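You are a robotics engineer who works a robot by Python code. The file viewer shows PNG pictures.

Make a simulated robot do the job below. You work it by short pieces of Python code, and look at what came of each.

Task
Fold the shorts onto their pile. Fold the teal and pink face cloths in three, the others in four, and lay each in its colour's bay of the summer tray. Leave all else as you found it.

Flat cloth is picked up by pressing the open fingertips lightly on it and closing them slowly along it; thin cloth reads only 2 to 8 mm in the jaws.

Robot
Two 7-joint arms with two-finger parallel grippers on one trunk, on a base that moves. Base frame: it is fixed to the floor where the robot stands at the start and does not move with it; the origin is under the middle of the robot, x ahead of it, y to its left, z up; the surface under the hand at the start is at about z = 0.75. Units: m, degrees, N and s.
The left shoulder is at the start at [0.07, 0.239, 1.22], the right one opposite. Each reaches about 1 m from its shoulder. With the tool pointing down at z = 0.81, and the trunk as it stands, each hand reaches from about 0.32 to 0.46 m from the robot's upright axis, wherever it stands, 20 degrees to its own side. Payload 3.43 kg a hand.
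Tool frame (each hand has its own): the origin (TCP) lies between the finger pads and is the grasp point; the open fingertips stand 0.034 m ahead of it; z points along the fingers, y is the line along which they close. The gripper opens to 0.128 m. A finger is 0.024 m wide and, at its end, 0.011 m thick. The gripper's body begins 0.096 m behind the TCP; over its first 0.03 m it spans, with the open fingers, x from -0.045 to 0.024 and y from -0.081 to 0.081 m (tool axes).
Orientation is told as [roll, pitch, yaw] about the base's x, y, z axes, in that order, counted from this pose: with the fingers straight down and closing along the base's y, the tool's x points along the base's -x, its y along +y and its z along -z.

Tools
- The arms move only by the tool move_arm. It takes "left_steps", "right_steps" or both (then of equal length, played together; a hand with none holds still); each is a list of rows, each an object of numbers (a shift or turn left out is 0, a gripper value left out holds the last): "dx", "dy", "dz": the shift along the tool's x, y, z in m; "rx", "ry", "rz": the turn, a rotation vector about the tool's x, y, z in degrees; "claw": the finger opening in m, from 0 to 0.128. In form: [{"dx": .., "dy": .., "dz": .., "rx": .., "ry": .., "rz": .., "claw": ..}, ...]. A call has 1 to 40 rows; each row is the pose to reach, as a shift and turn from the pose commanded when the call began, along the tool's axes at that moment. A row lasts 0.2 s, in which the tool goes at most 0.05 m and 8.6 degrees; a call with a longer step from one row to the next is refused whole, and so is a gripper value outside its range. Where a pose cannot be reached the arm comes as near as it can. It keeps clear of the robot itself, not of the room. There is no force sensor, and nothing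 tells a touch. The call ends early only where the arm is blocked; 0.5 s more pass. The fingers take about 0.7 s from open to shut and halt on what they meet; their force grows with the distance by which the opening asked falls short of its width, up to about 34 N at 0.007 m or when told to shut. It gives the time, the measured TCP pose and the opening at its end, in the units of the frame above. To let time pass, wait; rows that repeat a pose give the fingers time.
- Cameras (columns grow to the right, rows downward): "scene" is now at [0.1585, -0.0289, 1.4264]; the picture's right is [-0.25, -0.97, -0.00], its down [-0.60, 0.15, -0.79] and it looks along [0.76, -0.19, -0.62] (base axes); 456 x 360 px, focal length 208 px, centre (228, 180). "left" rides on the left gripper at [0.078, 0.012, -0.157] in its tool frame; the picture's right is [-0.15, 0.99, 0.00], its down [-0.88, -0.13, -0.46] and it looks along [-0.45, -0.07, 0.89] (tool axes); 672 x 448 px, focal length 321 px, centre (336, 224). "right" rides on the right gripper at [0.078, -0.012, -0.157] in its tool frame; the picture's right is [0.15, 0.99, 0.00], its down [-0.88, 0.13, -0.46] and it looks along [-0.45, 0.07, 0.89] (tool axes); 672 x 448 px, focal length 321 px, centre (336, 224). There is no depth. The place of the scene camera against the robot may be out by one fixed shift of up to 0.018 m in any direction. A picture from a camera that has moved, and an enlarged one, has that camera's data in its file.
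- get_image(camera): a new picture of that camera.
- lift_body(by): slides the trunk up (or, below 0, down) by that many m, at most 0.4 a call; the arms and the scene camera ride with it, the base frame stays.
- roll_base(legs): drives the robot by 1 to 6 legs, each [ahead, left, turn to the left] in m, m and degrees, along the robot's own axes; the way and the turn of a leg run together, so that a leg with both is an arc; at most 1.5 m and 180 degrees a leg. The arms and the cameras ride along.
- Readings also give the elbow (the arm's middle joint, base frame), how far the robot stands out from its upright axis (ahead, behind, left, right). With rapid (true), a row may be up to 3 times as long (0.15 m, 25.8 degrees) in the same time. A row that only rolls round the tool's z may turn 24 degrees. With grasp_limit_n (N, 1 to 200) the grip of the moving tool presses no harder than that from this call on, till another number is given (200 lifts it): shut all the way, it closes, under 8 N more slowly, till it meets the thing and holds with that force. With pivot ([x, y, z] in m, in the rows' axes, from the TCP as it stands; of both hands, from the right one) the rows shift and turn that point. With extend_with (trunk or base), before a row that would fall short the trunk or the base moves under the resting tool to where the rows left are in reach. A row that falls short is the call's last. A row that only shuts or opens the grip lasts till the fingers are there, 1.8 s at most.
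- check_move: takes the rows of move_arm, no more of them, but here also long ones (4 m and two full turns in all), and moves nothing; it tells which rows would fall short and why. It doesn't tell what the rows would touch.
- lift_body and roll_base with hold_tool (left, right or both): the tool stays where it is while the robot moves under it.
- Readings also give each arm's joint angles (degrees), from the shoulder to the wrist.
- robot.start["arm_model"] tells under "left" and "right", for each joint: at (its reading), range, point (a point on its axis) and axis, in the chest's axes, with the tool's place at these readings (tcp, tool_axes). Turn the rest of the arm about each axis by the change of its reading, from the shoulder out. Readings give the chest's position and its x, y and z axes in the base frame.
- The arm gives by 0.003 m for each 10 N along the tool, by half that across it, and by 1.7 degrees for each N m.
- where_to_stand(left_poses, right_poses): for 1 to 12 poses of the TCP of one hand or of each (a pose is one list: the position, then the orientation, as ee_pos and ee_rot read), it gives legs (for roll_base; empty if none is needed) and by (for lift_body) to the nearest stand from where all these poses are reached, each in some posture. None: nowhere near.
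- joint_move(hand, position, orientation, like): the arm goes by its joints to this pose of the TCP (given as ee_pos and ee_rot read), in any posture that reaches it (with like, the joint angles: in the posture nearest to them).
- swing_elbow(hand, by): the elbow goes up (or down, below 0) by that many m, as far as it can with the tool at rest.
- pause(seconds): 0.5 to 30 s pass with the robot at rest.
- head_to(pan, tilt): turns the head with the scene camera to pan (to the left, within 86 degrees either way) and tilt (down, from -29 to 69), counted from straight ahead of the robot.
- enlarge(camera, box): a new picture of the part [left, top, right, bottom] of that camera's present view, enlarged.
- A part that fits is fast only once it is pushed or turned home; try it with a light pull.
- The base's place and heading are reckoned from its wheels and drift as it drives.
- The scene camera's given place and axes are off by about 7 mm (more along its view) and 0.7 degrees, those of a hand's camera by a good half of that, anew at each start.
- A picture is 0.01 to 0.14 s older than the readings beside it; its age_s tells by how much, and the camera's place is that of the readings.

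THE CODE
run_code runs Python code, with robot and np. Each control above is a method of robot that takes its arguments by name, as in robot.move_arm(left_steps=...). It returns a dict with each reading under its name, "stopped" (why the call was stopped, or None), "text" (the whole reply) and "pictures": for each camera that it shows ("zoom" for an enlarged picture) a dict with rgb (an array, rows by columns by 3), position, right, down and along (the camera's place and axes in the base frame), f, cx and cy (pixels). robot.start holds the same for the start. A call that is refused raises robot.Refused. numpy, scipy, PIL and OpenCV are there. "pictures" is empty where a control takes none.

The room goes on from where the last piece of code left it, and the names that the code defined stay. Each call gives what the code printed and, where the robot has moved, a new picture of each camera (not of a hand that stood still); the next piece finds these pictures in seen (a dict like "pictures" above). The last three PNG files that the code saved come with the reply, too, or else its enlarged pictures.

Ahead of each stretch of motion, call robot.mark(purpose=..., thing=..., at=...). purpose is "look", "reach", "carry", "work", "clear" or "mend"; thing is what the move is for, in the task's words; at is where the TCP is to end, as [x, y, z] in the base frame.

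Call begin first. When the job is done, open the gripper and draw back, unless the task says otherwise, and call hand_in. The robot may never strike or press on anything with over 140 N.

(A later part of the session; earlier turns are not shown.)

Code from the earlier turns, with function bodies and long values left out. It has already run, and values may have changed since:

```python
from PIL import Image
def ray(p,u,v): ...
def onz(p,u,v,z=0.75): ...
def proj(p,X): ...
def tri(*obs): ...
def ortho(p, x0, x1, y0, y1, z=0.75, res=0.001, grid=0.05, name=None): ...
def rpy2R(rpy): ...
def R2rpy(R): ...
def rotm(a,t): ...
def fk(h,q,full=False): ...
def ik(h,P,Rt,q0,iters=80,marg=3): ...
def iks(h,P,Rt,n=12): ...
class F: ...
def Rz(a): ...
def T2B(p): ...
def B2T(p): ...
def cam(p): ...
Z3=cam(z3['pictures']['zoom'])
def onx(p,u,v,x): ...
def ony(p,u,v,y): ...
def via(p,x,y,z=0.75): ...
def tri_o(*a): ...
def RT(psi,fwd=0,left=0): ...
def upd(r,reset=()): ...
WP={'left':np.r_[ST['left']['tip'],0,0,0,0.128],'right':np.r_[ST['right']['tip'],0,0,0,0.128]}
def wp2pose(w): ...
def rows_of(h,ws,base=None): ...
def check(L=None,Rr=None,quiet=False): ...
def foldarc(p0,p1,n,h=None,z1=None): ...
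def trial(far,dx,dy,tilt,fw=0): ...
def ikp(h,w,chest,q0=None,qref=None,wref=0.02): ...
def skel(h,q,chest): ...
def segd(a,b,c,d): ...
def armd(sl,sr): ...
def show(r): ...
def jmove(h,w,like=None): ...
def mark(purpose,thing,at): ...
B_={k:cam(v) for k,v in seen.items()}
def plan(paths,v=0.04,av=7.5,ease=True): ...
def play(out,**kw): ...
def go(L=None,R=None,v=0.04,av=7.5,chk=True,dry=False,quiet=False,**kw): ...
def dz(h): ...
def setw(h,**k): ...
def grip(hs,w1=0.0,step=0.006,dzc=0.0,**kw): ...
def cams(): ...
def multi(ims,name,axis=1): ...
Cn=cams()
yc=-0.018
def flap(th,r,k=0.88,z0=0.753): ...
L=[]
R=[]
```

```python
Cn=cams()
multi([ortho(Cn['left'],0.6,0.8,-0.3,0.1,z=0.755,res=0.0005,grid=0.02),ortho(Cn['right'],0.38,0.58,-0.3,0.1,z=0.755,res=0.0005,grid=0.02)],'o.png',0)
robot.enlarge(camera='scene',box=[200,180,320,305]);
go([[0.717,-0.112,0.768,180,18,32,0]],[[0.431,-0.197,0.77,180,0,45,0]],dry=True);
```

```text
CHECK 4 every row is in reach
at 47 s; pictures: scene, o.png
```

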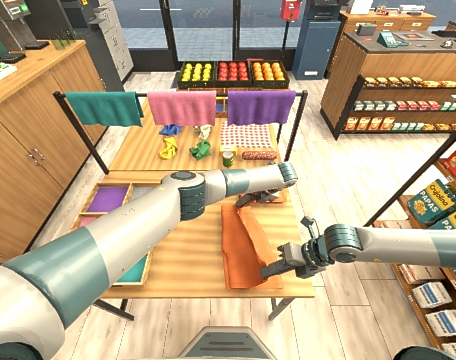

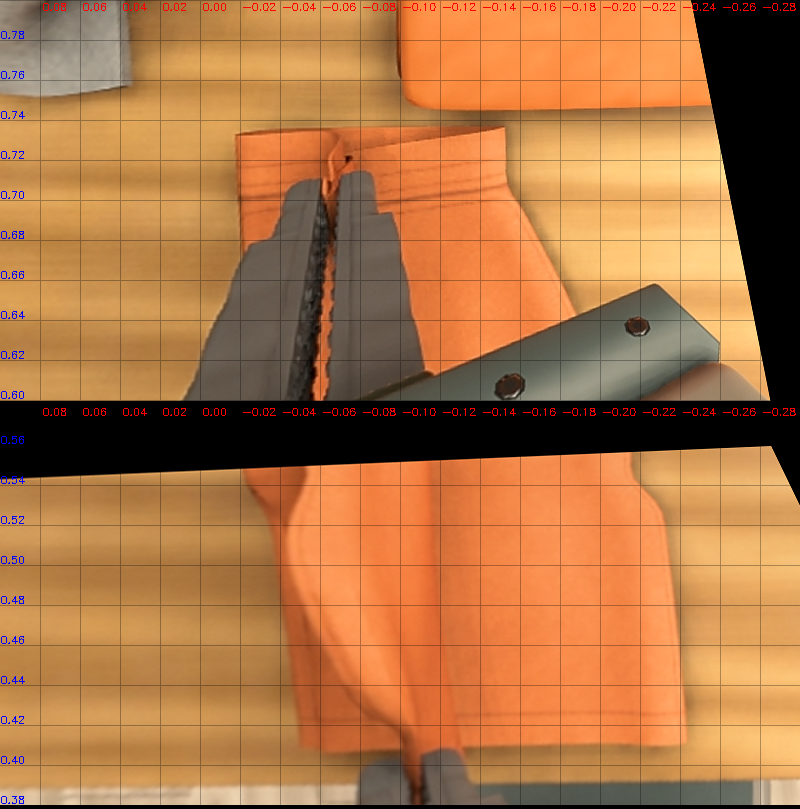

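```python
r=go([[0.717,-0.111,0.782,180,15,32,0],[0.717,-0.116,0.767,180,18,32,0]],[[0.431,-0.193,0.80,180,0,42,0],[0.431,-0.204,0.769,180,0,45,0]],v=0.016)
robot.enlarge(camera='left',box=[220,110,460,270]);robot.enlarge(camera='right',box=[220,90,460,250]);
```

```text
left tip [ 0.7164 -0.1165  0.7669] w 0.005 q [58.5, -19.4, -97.8, 41.5, -139.9, 95.3, 75.6] el [0.49 0.02 1.11] dev [-0.5 -0.5 -0.1]
right tip [ 0.4311 -0.2044  0.7694] w 0.0033 q [48.8, 61.2, -105.7, 117.5, -100.0, 18.2, 42.0] el [ 0.33 -0.65  1.16] dev [ 0.1 -0.4  0.4]
t 49.2 chest [ 0.094 -0.052  1.321] hd 0.2 ["left joints allow a turn about the tool's z of: [250.0, -100.0]", "right joints allow a turn about the tool's z of: [130.0, -280.0]"]
at 49 s; pictures: scene, right, left, 090_zoom.png, 091_zoom.png
```

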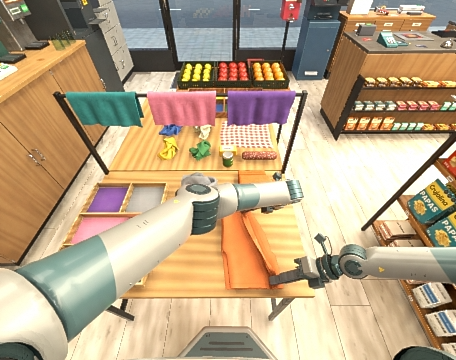

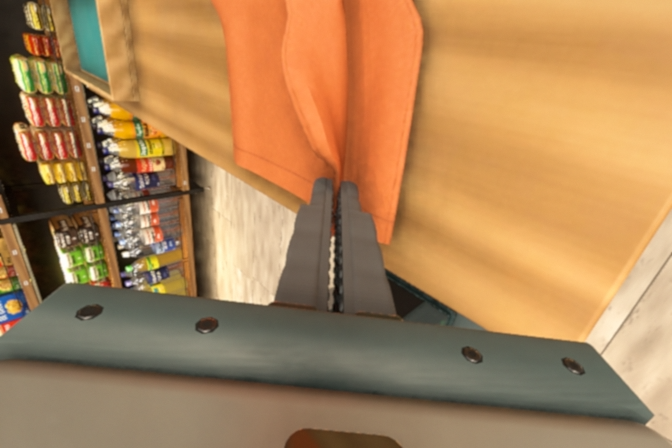

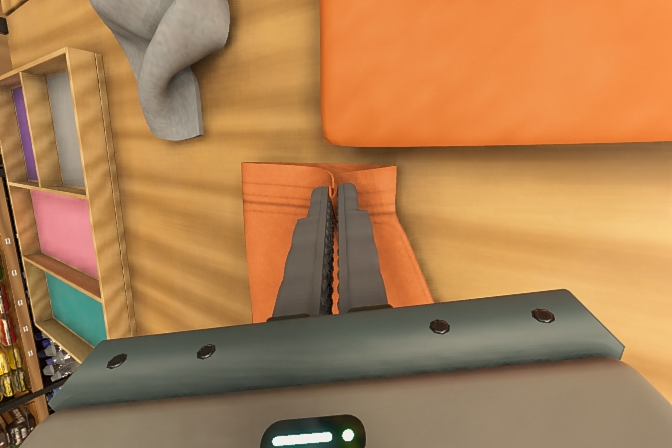

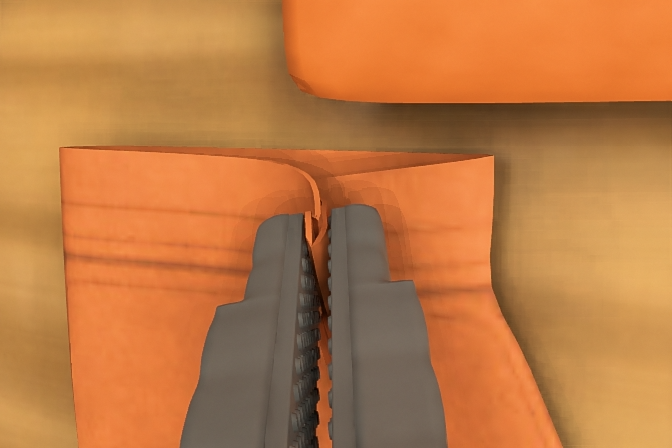

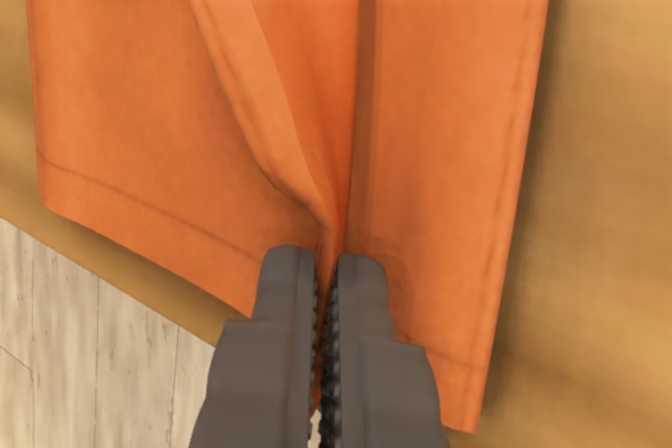

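```python
mark('clear','shorts',[0.717,-0.165,0.81])
L=[[0.717,-0.119,0.769,180,18,30,0.022],[0.717,-0.140,0.768,180,21,20,0.022],[0.715,-0.168,0.772,180,24,8,0.022]]
R=[[0.431,-0.207,0.773,180,0,45,0.022],[0.431,-0.232,0.773,180,0,42,0.022],[0.431,-0.265,0.777,180,0,36,0.022]]
r=go(L,R,v=[0.002,0.012,0.012])
```

```text
left tip [ 0.7138 -0.1683  0.7723] w 0.022 q [58.5, -6.1, -94.5, 70.1, -144.9, 84.0, 85.6] el [0.52 0.11 1.1 ] dev [-1.2 -0.4  0.2]
right tip [ 0.4308 -0.2643  0.7782] w 0.0217 q [51.1, 67.1, -104.3, 121.1, -107.3, 27.2, 48.8] el [ 0.31 -0.67  1.19] dev [-0.1  0.7  1.2]
t 52.1 chest [ 0.094 -0.051  1.321] hd 0.2 ["left joints allow a turn about the tool's z of: [280.0, -100.0]", "right joints allow a turn about the tool's z of: [130.0, -260.0]"]
at 52 s; pictures: scene, right, left
```

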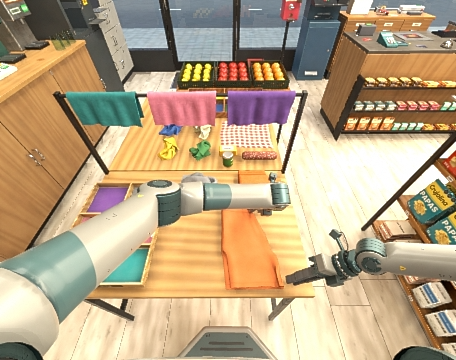

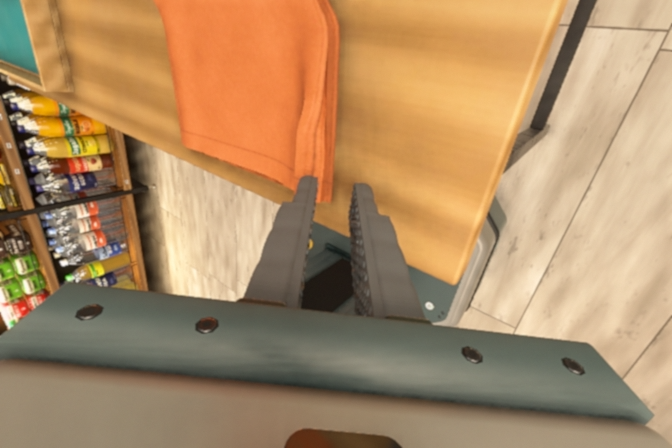

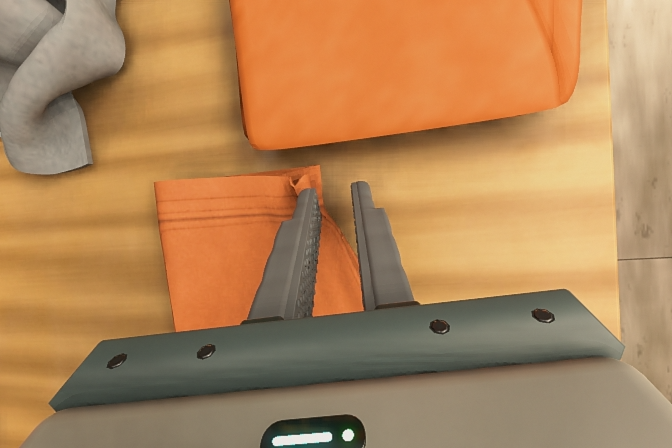

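```python
def T(yl,yr,tl,hover=0.84):
    L=[[0.66,-0.11,0.85,215,10,0,0.05],[0.572,yl,hover,270,0,-tl,0.06],[0.572,yl,0.755,270,0,-tl,0.06],[0.58,yl,0.93,270,20,-tl,0],[0.96,yl-0.085,0.925,270,55,-tl,0],[0.785,yl-0.085,0.795,270,50,-tl,0]]
    R=[[0.49,-0.25,0.85,145,0,20,0.05],[0.572,yr,hover,90,0,tl,0.06],[0.572,yr,0.755,90,0,tl,0.06],[0.58,yr,0.93,90,20,tl,0],[0.96,yr-0.085,0.925,90,55,tl,0],[0.785,yr-0.085,0.795,90,50,tl,0]]
    return L,R
for tl in (0,5,10):
    go(*T(-0.048,-0.178,tl),dry=True)
ortho(B_['left'],0.7,1.05,-0.38,0.0,z=0.778,res=0.0005,grid=0.02,name='o.png');
```

```text
CHECK 46 left hand would fall short: row 23, 35, 36, 37, 38, 39, 40 (row 23: joint 6, 7 at its end (1 is at the shoulder); short by 0.014 m and 4.0 degrees; another posture of the arm reaches the last pose; with extend_with the robot looks for a place from which the rows are in reach)
right hand would fall short: row 36, 37, 38, 39, 40 (row 36: joint 5, 7 at its end (1 is at the shoulder); short by 0.013 m and 1.0 degrees; the last pose is in reach with the trunk moved by 0.1 m; with extend_with the robot looks for a place from which the rows are in reach)
CHECK 46 left hand would fall short: row 36, 37, 38, 39, 40 (row 36: joint 5, 7 at its end (1 is at the shoulder); short by 0.024 m and 1.0 degrees; another posture of the arm reaches the last pose; with extend_with the robot looks for a place from which the rows are in reach)
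right hand would fall short: row 36, 37, 38, 39, 40 (row 36: joint 5 at its end (1 is at the shoulder); short by 0.009 m and 0.0 degrees; another posture of the arm reaches the last pose; with extend_with the robot looks for a place from which the rows are in reach)
CHECK 46 left hand would fall short: row 36, 37, 38, 39, 40 (row 36: joint 5, 7 at its end (1 is at the shoulder); short by 0.013 m and 1.0 degrees; another posture of the arm reaches the last pose; with extend_with the robot looks for a place from which the rows are in reach)
right hand would fall short: row 38, 39, 40 (row 38: joint 5 at its end (1 is at the shoulder); short by 0.008 m and 0.0 degrees; another posture of the arm reaches the last pose; with extend_with the robot looks for a place from which the rows are in reach)
at 52 s; pictures: scene, o.png
```

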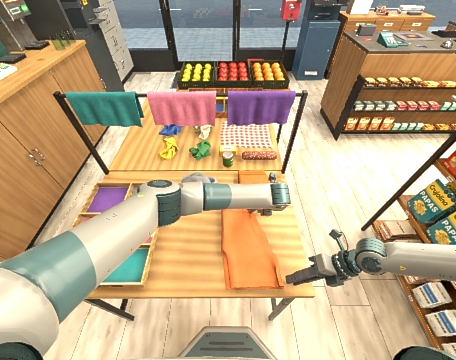

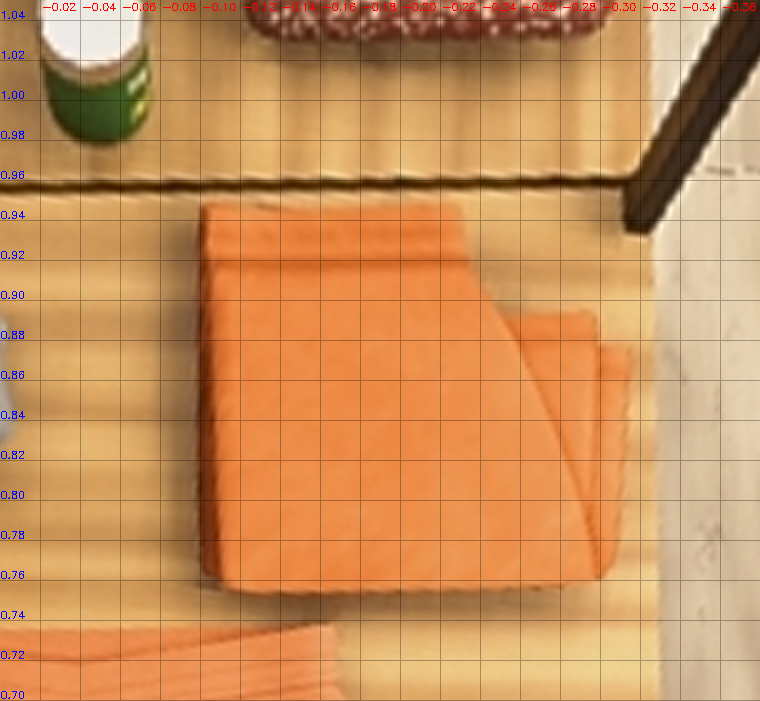

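```python
def T(yl,yr,tl,f1,f2,hover=0.84):
    L=[[0.65,-0.11,0.85,215,10,0,0.05],[0.552,yl,hover,270,0,-tl,0.06],[0.552,yl,0.755,270,0,-tl,0.06],[0.60,yl,0.93,270,25,-tl,0],[0.96,yl-0.085,0.935,270,f1,-tl,0],[0.785,yl-0.085,0.795,270,f2,-tl,0]]
    R=[[0.48,-0.25,0.85,145,0,20,0.05],[0.552,yr,hover,90,0,tl,0.06],[0.552,yr,0.755,90,0,tl,0.06],[0.60,yr,0.93,90,25,tl,0],[0.96,yr-0.085,0.935,90,f1,tl,0],[0.785,yr-0.085,0.795,90,f2,tl,0]]
    return L,R
for tl,f1,f2 in ((0,55,30),(5,55,30),(5,55,40),(10,55,40),(5,45,35)):
    print(tl,f1,f2);go(*T(-0.052,-0.185,tl,f1,f2),dry=True)
```

```text
0 55 30
CHECK 45 every row is in reach
5 55 30
CHECK 45 every row is in reach
5 55 40
CHECK 46 every row is in reach
10 55 40
CHECK 46 every row is in reach
5 45 35
CHECK 46 every row is in reach
at 52 s; pictures: scene
```

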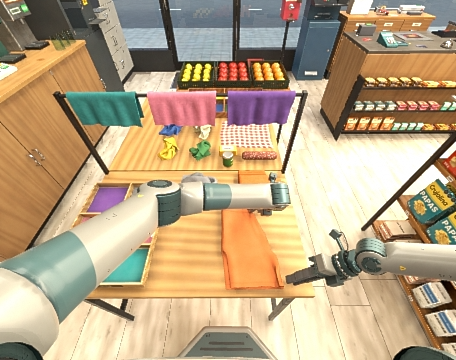

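```python
mark('reach','shorts',[0.552,-0.052,0.87])
L=[[0.705,-0.168,0.81,190,20,5,0.03],[0.64,-0.10,0.86,225,10,0,0.05],[0.552,-0.052,0.84,270,0,-3,0.06]]
R=[[0.435,-0.272,0.81,170,0,30,0.03],[0.48,-0.255,0.86,135,0,18,0.05],[0.552,-0.185,0.84,90,0,3,0.06]]
r=go(L,R)
Cn=cams()
multi([ortho(Cn['left'],0.38,0.78,-0.3,0.05,z=0.757,res=0.0006,grid=0.02),ortho(Cn['right'],0.38,0.78,-0.3,0.05,z=0.757,res=0.0006,grid=0.02)],'o.png',1)
```

```text
left tip [ 0.5528 -0.0514  0.8415] w 0.0599 q [44.1, 15.6, -67.8, 110.2, -130.4, 105.7, 168.7] el [0.46 0.28 1.03] dev [0.8 0.4 1.5]
right tip [ 0.5536 -0.1845  0.8397] w 0.0594 q [61.3, 38.0, -89.2, 118.9, -117.5, 83.3, 171.5] el [ 0.47 -0.52  1.15] dev [ 1.7  0.5 -0.3]
t 56.4 chest [ 0.094 -0.049  1.319] hd 0.2 ["left joints allow a turn about the tool's z of: [360.0, -10.0]", "right joints allow a turn about the tool's z of: [0.0, -360.0]"]
at 56 s; pictures: scene, right, left, o.png
```

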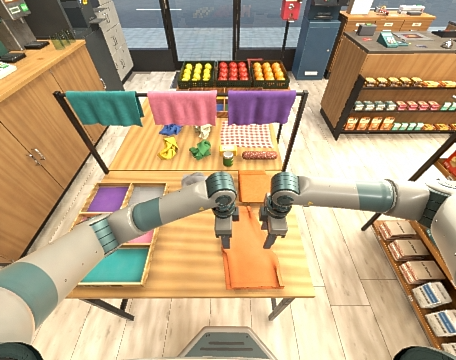

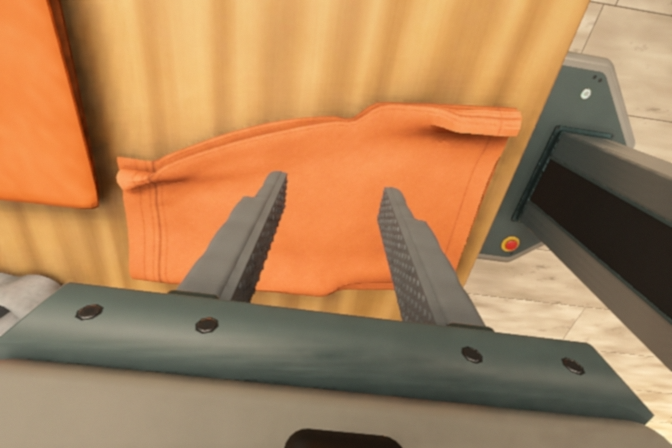

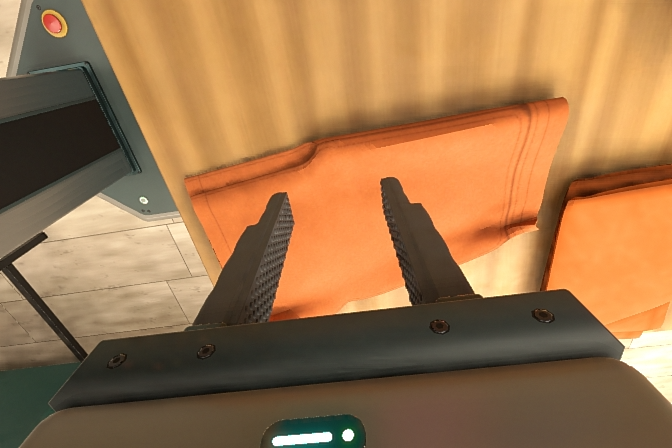

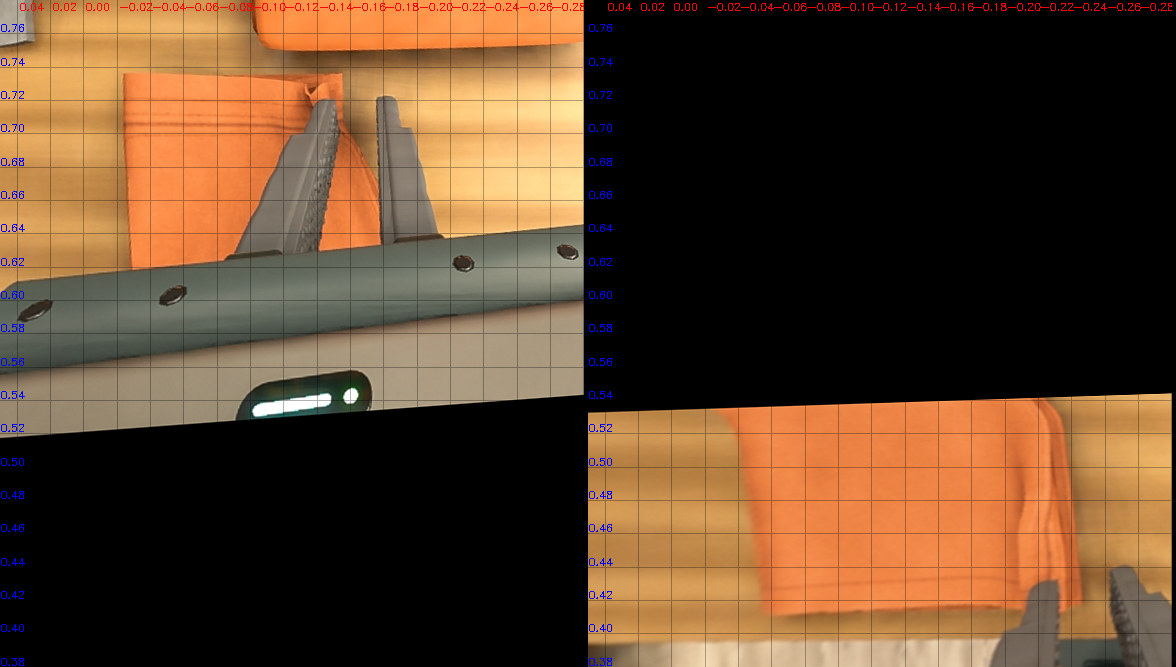

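```python
def snap(*cs):
    return {c:cam(robot.get_image(camera=c)['pictures'][c]) for c in (cs or('scene','left','right'))}
Cn=cams()
multi([ortho(Cn['left'],0.38,0.78,-0.3,0.05,z=0.757,res=0.0006,grid=0.02),ortho(Cn['right'],0.38,0.78,-0.3,0.05,z=0.757,res=0.0006,grid=0.02)],'o.png',1)
a=robot.enlarge(camera='right',box=[95,130,215,210])['pictures']['zoom']['rgb']
b=robot.enlarge(camera='left',box=[460,185,580,265])['pictures']['zoom']['rgb']
multi([a,b],'z.png')
```

```text
at 56 s; pictures: o.png, z.png
```

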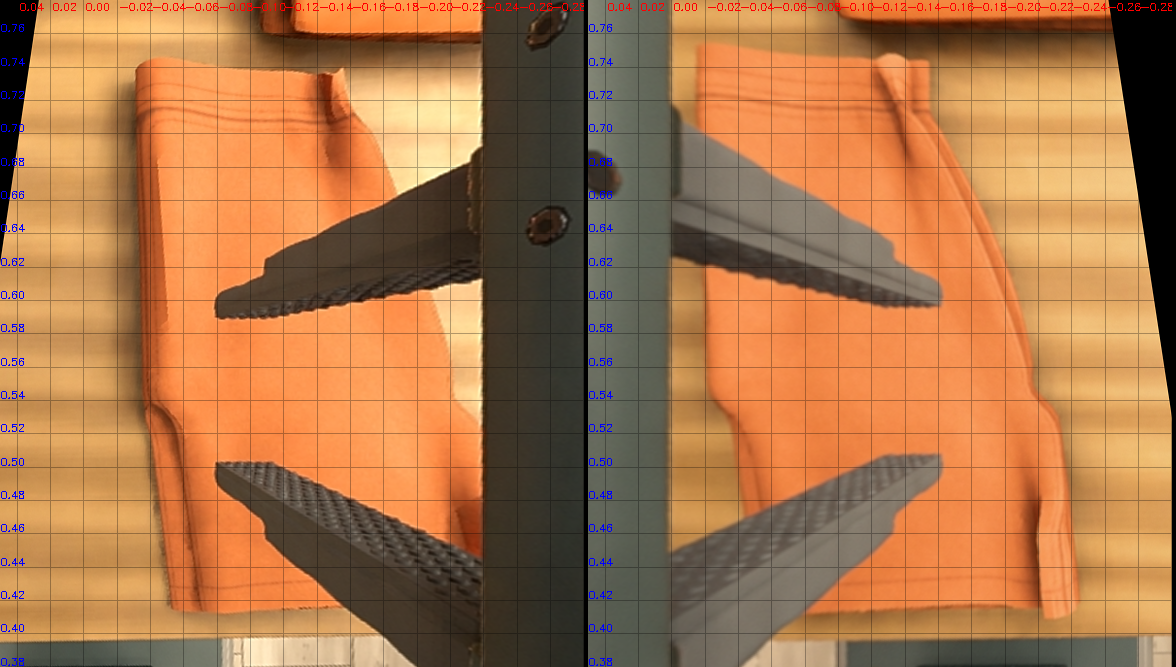

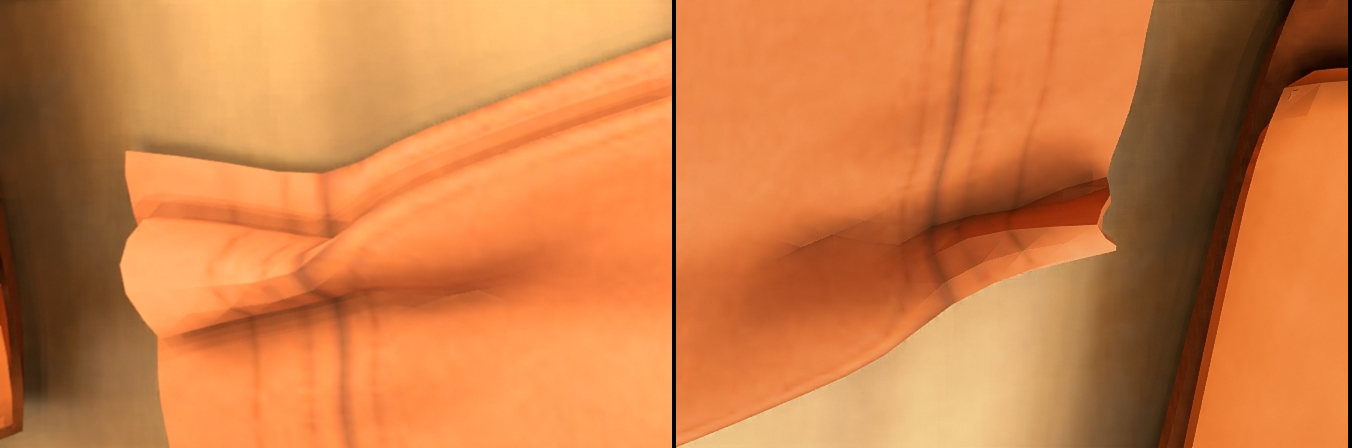

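```python
mark('reach','shorts',[0.554,-0.059,0.785])
r=go([[0.554,-0.059,0.77,268,0,-2,0.064],[0.554,-0.059,0.7505,268,0,-2,0.064]],[[0.554,-0.189,0.77,91,0,2,0.064],[0.554,-0.189,0.7505,91,0,2,0.064]],v=[0.025,0.008])
if max(dz('left'),dz('right'))<8:
    mark('work','shorts',[0.554,-0.059,0.785])
    r=grip(['left','right'],step=0.007,dzc=0.0005)
```

```text
left tip [ 0.555  -0.0595  0.755 ] w 0.0629 q [39.9, 14.6, -72.5, 100.1, -137.3, 95.8, 161.9] el [0.44 0.27 1.  ] dev [ 0.8 -0.5  4.5]
right tip [ 0.5546 -0.1903  0.7547] w 0.0638 q [55.0, 35.7, -92.6, 109.6, -124.7, 77.2, 167.4] el [ 0.46 -0.51  1.11] dev [ 0.7 -1.1  4.2]
t 58.3 chest [ 0.091 -0.05   1.32 ] hd 0.2 ["left joints allow a turn about the tool's z of: [360.0, -30.0]", "right joints allow a turn about the tool's z of: [50.0, -360.0]"]
left tip [ 0.5536 -0.0608  0.7552] w 0.0085 q [40.0, 14.5, -72.4, 100.0, -137.0, 96.1, 161.9] el [0.44 0.27 1.01] dev [-0.5 -1.8  4.2]
right tip [ 0.5552 -0.1877  0.7558] w 0.0088 q [54.9, 35.9, -92.3, 109.8, -124.7, 76.7, 167.1] el [ 0.46 -0.51  1.11] dev [1.2 1.  4.8]
t 67.1 chest [ 0.092 -0.05   1.319] hd 0.2 ["left joints allow a turn about the tool's z of: [360.0, -30.0]", "right joints allow a turn about the tool's z of: [50.0, -360.0]"]
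at 67 s; pictures: scene, right, left
```

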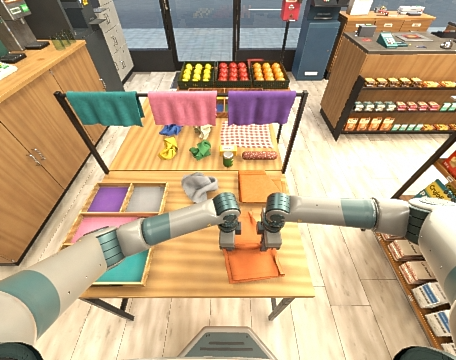

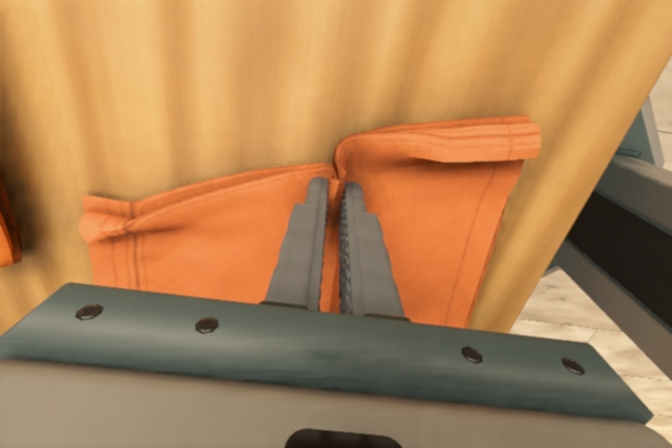

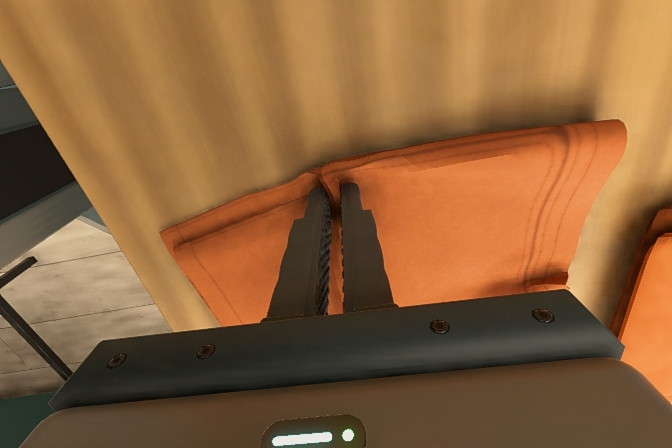

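```python
mark('carry','shorts',[0.70,-0.12,0.98])
L=[[0.556,-0.059,0.83,268,3,-2,0],[0.58,-0.065,0.925,269,15,-3,0],[0.70,-0.11,0.955,270,35,-3,0]]
R=[[0.556,-0.189,0.83,91,3,2,0],[0.58,-0.195,0.925,91,15,3,0],[0.70,-0.24,0.955,90,35,3,0]]
r=go(L,R,v=0.022)
```

```text
left tip [ 0.7006 -0.1107  0.9543] w 0.0071 q [55.3, 9.2, -73.8, 109.7, -156.7, 102.4, 169.1] el [0.51 0.23 1.08] dev [ 0.6 -0.7 -0.7]
right tip [ 0.7002 -0.241   0.9539] w 0.0081 q [54.8, 45.3, -71.2, 126.7, -146.8, 85.8, 163.4] el [ 0.43 -0.57  1.14] dev [ 0.2 -1.  -1. ]
t 71.5 chest [ 0.095 -0.052  1.32 ] hd 0.2 ["left joints allow a turn about the tool's z of: [360.0, -10.0]", "right joints allow a turn about the tool's z of: [50.0, -360.0]"]
at 72 s; pictures: scene, right, left
```

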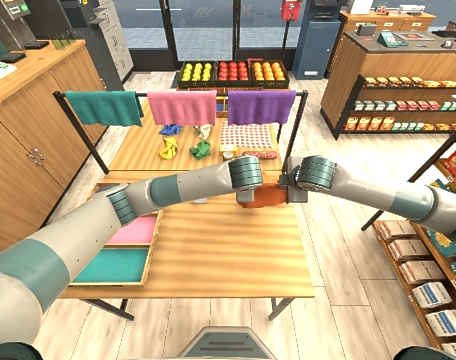

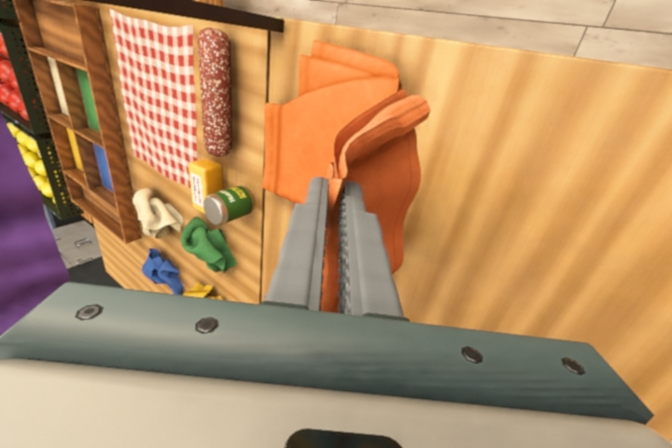

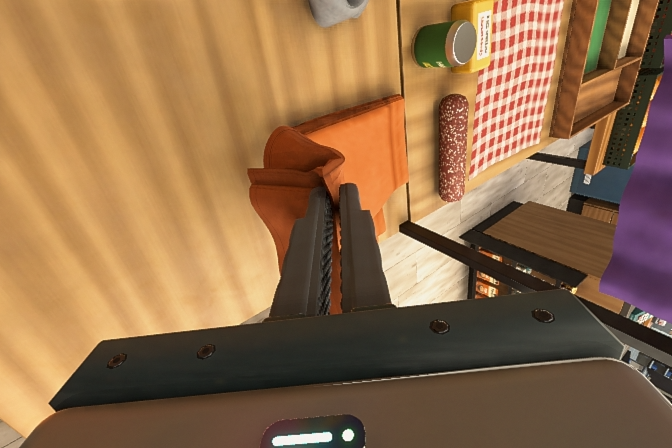

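```python
Cn=cams()
zl=robot.enlarge(camera='left',box=[230,80,440,220]);zr=robot.enlarge(camera='right',box=[230,30,470,190])
ZL=cam(zl['pictures']['zoom']);ZR=cam(zr['pictures']['zoom'])
print(tri((Cn['left'],402,98),(Cn['right'],265,188),(B_['left'],*proj(B_['left'],[0.947,-0.105,0.778]))))
print(tri((Cn['right'],266,104),(B_['left'],*proj(B_['left'],[0.947,-0.229,0.778]))))
print(tri((Cn['left'],402,98),(B_['left'],*proj(B_['left'],[0.947,-0.105,0.778]))))
print('purple BR', tri((Cn['left'],601,293),(Z3,383,211)))
```

```text
(array([ 0.9453, -0.1061,  0.7746]), [array([ 2.4, -2.1]), array([ 0.3, -0.8]), array([-0.6, -1.1])])
(array([ 0.9512, -0.2313,  0.7726]), [array([0.9, 1. ]), array([-0.4,  0.6])])
(array([ 0.9517, -0.1077,  0.7656]), [array([ 0.9, -2.1]), array([-1.1, -0.4])])
purple BR (array([ 0.944 , -0.2839,  1.0494]), [array([ 7.7, -2.4]), array([2.4, 4.1])])
at 73 s; pictures: 118_zoom.png, 119_zoom.png
```

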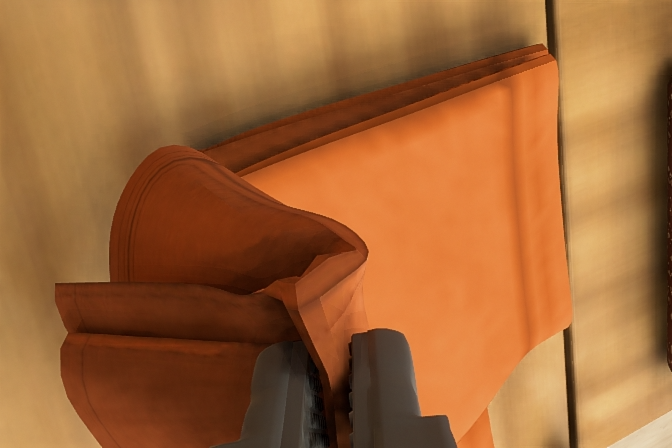

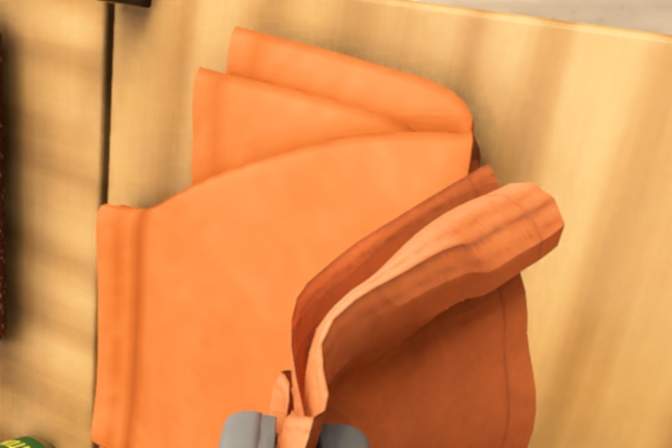

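```python
mark('carry','shorts',[0.77,-0.134,0.82])
P=[(0.86,0.955,48),(0.945,0.948,55),(0.952,0.925,55),(0.925,0.900,52),(0.885,0.866,47)]
L=[[x,-0.134,z,270,f,-3,0] for x,z,f in P];R=[[x,-0.264,z,90,f,3,0] for x,z,f in P]
P2=[(0.83,0.822,42),(0.787,0.79,38)]
go(L+[[x,-0.134,z,270,f,-3,0] for x,z,f in P2],R+[[x,-0.264,z,90,f,3,0] for x,z,f in P2],dry=True)
r=go(L,R,v=[0.025,0.018,0.008,0.012,0.012])
```

```text
CHECK 13 every row is in reach
left tip [ 0.8854 -0.1329  0.8641] w 0.007 q [62.9, 2.7, -89.9, 70.0, -162.7, 65.1, 173.1] el [0.54 0.18 1.13] dev [ 0.4  1.1 -1.9]
right tip [ 0.8851 -0.2628  0.8648] w 0.008 q [52.4, 36.6, -73.0, 90.5, -160.5, 54.9, 155.3] el [ 0.45 -0.52  1.11] dev [ 0.2  1.  -1.2]
t 78.1 chest [ 0.096 -0.05   1.319] hd 0.2 ["left joints allow a turn about the tool's z of: [360.0, 0.0]", "right joints allow a turn about the tool's z of: [40.0, -360.0]"]
at 78 s; pictures: scene, right, left
```

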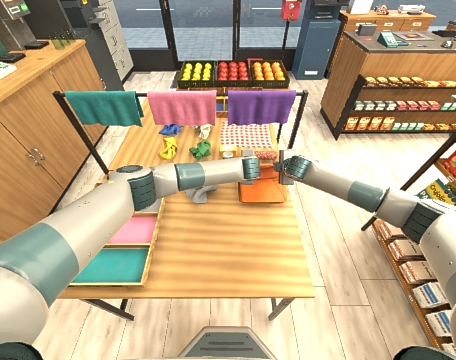

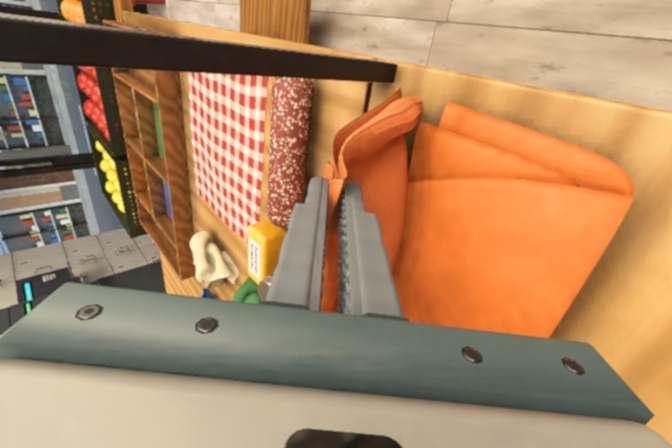

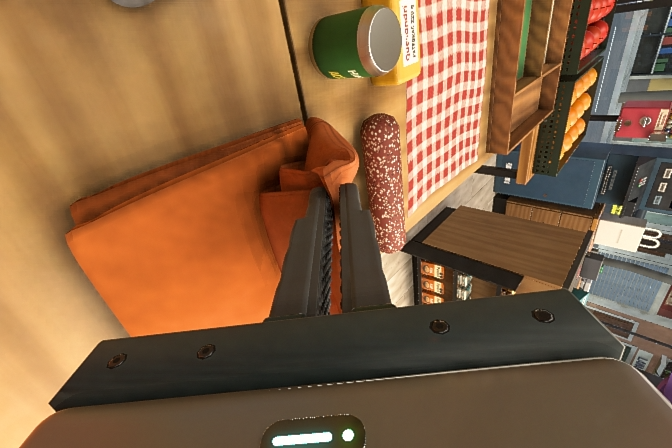

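```python
a=robot.enlarge(camera='left',box=[220,100,420,320])['pictures']['zoom']['rgb']
b=robot.enlarge(camera='right',box=[290,70,490,320])['pictures']['zoom']['rgb']
c=robot.enlarge(camera='scene',box=[225,145,305,210])['pictures']['zoom']['rgb']
multi([a,b],'z.png');Image.fromarray(c).save('z2.png')
```

```text
at 78 s; pictures: z.png, z2.png
```

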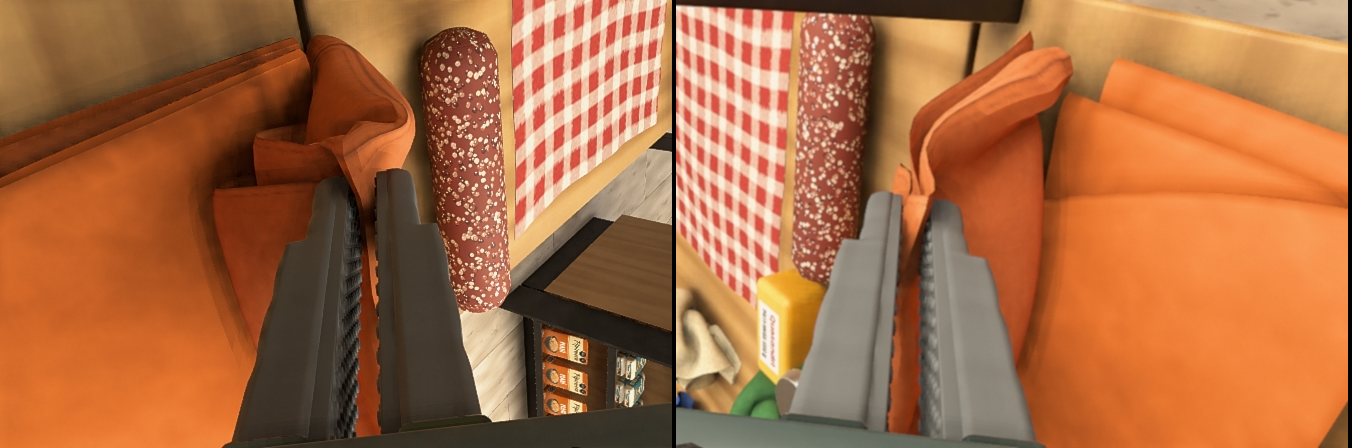

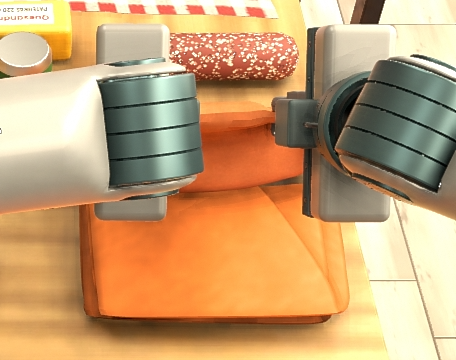

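```python
Cn=cams()
print(onz(Cn['left'],261,195,0.775),onz(Cn['left'],268,240,0.775),onz(Cn['left'],279,172,0.775),onz(Cn['left'],310,120,0.775))
print(onz(Cn['right'],408,170,0.775),onz(Cn['right'],403,230,0.775),onz(Cn['right'],395,270,0.775),onz(Cn['right'],421,100,0.775),onz(Cn['right'],400,90,0.775))
print(onz(Cn['scene'],262,179.5,0.775),onz(Cn['scene'],262,201,0.775))
```

```text
[ 0.8842 -0.1509  0.775 ] [ 0.8782 -0.193   0.775 ] [ 0.9074 -0.1392  0.775 ] [ 0.9534 -0.1069  0.775 ]
[ 0.8944 -0.2634  0.775 ] [ 0.883  -0.2105  0.775 ] [ 0.879  -0.1674  0.775 ] [ 0.8996 -0.318   0.775 ] [ 0.9208 -0.3209  0.775 ]
[ 0.9014 -0.2096  0.775 ] [ 0.7759 -0.1963  0.775 ]
at 78 s; pictures: none, as the robot has not moved
```

```python
P=[(0.85,0.858,43),(0.812,0.832,39)]
L=[[x,-0.134,z,270,f,-3,0] for x,z,f in P];R=[[x,-0.264,z,90,f,3,0] for x,z,f in P]
r=go(L,R,v=0.012)
a=robot.enlarge(camera='left',box=[220,100,420,320])['pictures']['zoom']['rgb']
b=robot.enlarge(camera='right',box=[240,70,440,320])['pictures']['zoom']['rgb']
multi([a,b],'z.png')
```

```text
left tip [ 0.8117 -0.1339  0.8326] w 0.007 q [59.4, 4.9, -89.1, 79.2, -158.8, 72.8, 173.4] el [0.53 0.2  1.1 ] dev [-0.3 -0.1  0.6]
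right tip [ 0.8127 -0.2633  0.8305] w 0.008 q [49.6, 39.8, -74.4, 98.5, -156.2, 61.2, 156.4] el [ 0.43 -0.54  1.1 ] dev [ 0.8  0.6 -1.5]
t 80.1 chest [ 0.095 -0.05   1.319] hd 0.2 ["left joints allow a turn about the tool's z of: [360.0, 0.0]", "right joints allow a turn about the tool's z of: [50.0, -360.0]"]
at 80 s; pictures: scene, right, left, z.png
```

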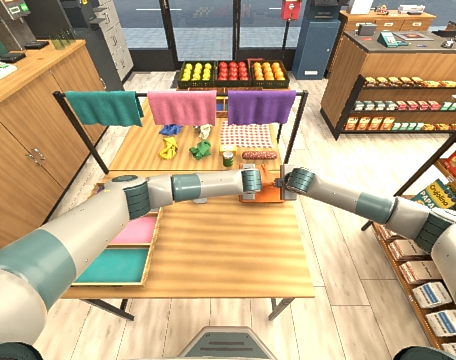

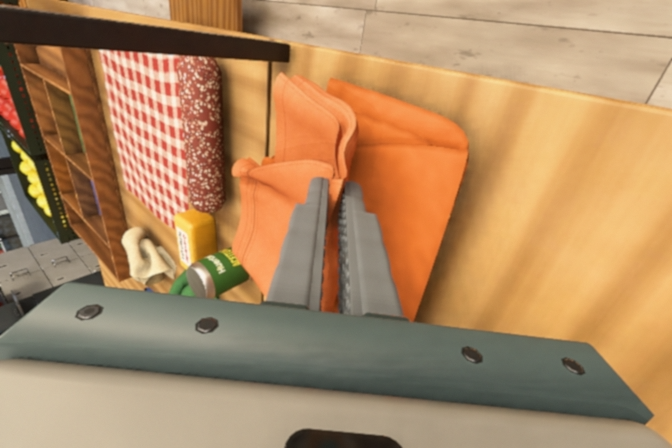

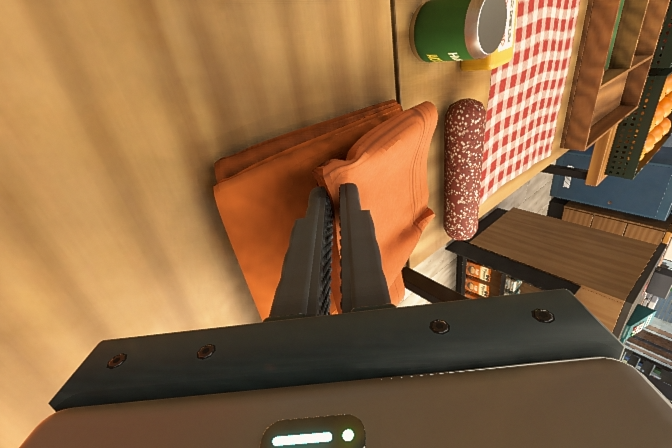

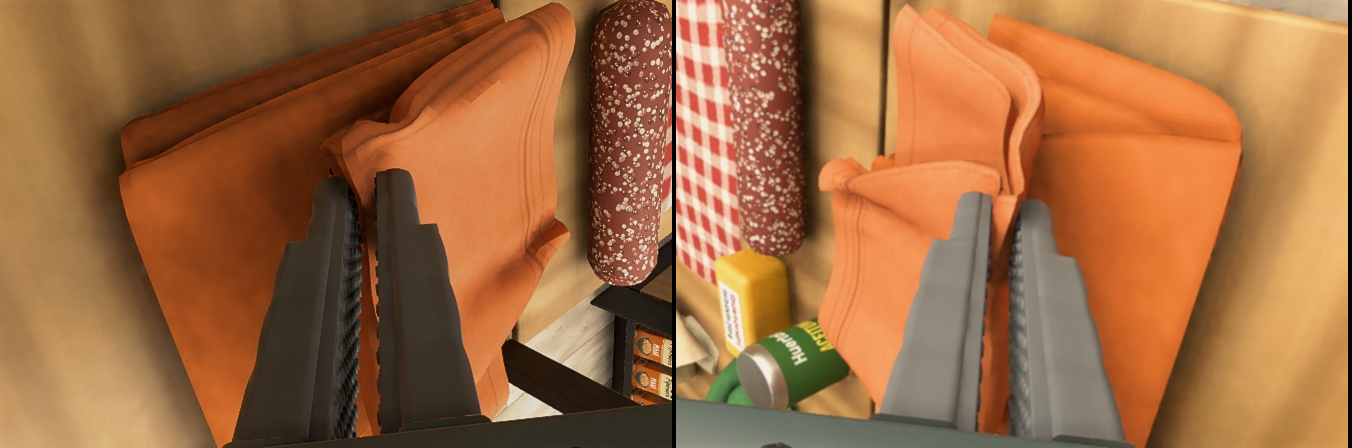

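```python
Cn=cams()
print(tri((Cn['left'],433,213),(Cn['right'],234,168)), onz(Cn['left'],432,102,0.785),onz(Cn['right'],280,73,0.777))
P=[(0.792,0.808,38),(0.782,0.789,37)]
L=[[x,-0.134,z,270,f,-3,0] for x,z,f in P];R=[[x,-0.263,z,90,f,3,0] for x,z,f in P]
r=go(L,R,v=0.011)
Cn=snap()
multi([ortho(Cn['left'],0.72,1.0,-0.36,-0.04,z=0.78,res=0.0006,grid=0.02),ortho(Cn['right'],0.72,1.0,-0.36,-0.04,z=0.78,res=0.0006,grid=0.02)],'o.png',1)
```

```text
(array([ 0.9606, -0.2245,  0.799 ]), [array([2.3, 0. ]), array([2.5, 0.1])]) [ 0.9736 -0.1128  0.785 ] [ 0.9296 -0.317   0.777 ]
left tip [ 0.7825 -0.1342  0.7926] w 0.0072 q [54.4, 4.8, -88.3, 78.9, -162.2, 72.4, 173.5] el [0.51 0.19 1.07] dev [ 0.2 -0.3  3.5]
right tip [ 0.7826 -0.2623  0.7898] w 0.0083 q [45.9, 39.8, -75.5, 98.2, -158.9, 59.9, 158.4] el [ 0.42 -0.54  1.08] dev [0.5 0.6 0.8]
t 81.9 chest [ 0.092 -0.049  1.322] hd 0.2 ["left joints allow a turn about the tool's z of: [360.0, 0.0]", "right joints allow a turn about the tool's z of: [40.0, -360.0]"]
at 82 s; pictures: scene, right, left, o.png
```

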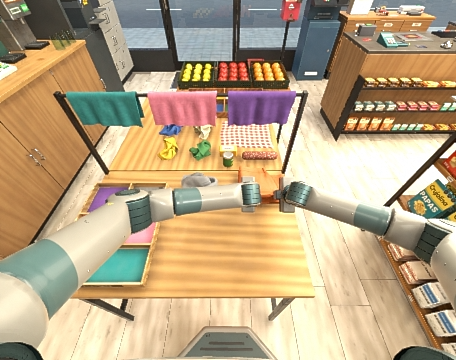

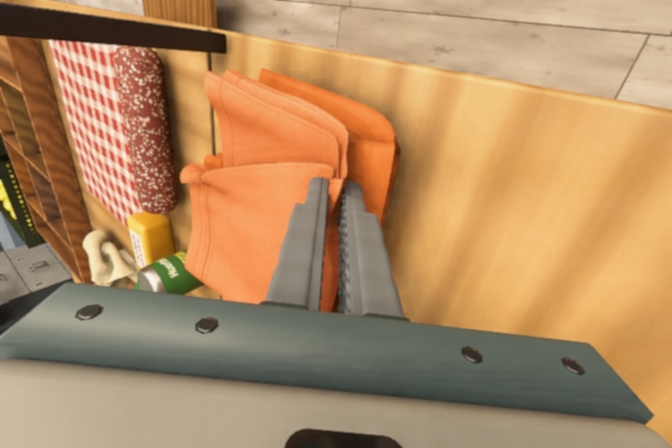

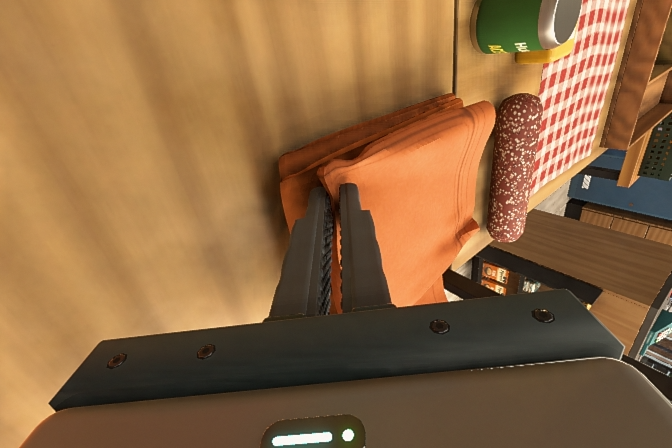

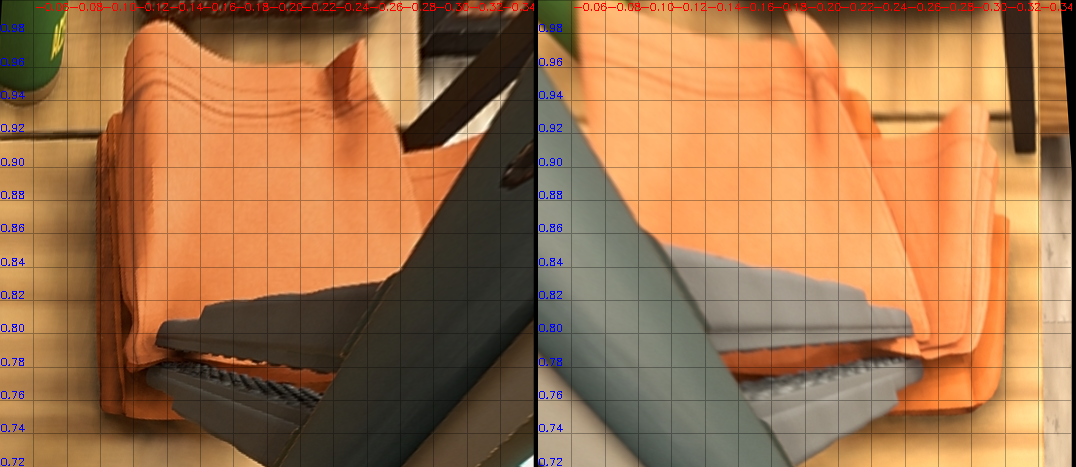

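```python
mark('clear','shorts',[0.66,-0.10,0.92])
P=[(0.781,0.798,37,0.026),(0.762,0.806,37,0.028),(0.735,0.825,35,0.03)]
L=[[x,-0.134,z,270,f,-3,c] for x,z,f,c in P]+[[0.68,-0.10,0.89,262,28,-3,0.04]]
R=[[x,-0.263,z,90,f,3,c] for x,z,f,c in P]+[[0.68,-0.28,0.89,98,28,3,0.04]]
r=go(L,R,v=[0.003,0.01,0.015,0.03])
Cn=snap()
multi([ortho(Cn['left'],0.72,1.0,-0.36,-0.04,z=0.783,res=0.0006,grid=0.02),ortho(Cn['right'],0.72,1.0,-0.36,-0.04,z=0.783,res=0.0006,grid=0.02)],'o.png',1)
```

```text
left tip [ 0.6792 -0.1007  0.8918] w 0.0394 q [56.9, 12.3, -81.4, 107.0, -149.1, 95.1, 166.9] el [0.52 0.25 1.09] dev [-0.7 -0.7  1.8]
right tip [ 0.6811 -0.2818  0.8886] w 0.0396 q [51.0, 50.0, -73.0, 122.1, -142.9, 78.2, 152.1] el [ 0.4  -0.6   1.14] dev [ 1.4 -1.8 -1.3]
t 85.1 chest [ 0.094 -0.051  1.319] hd 0.2 ["left joints allow a turn about the tool's z of: [360.0, -20.0]", "right joints allow a turn about the tool's z of: [70.0, -360.0]"]
at 85 s; pictures: scene, right, left, o.png
```

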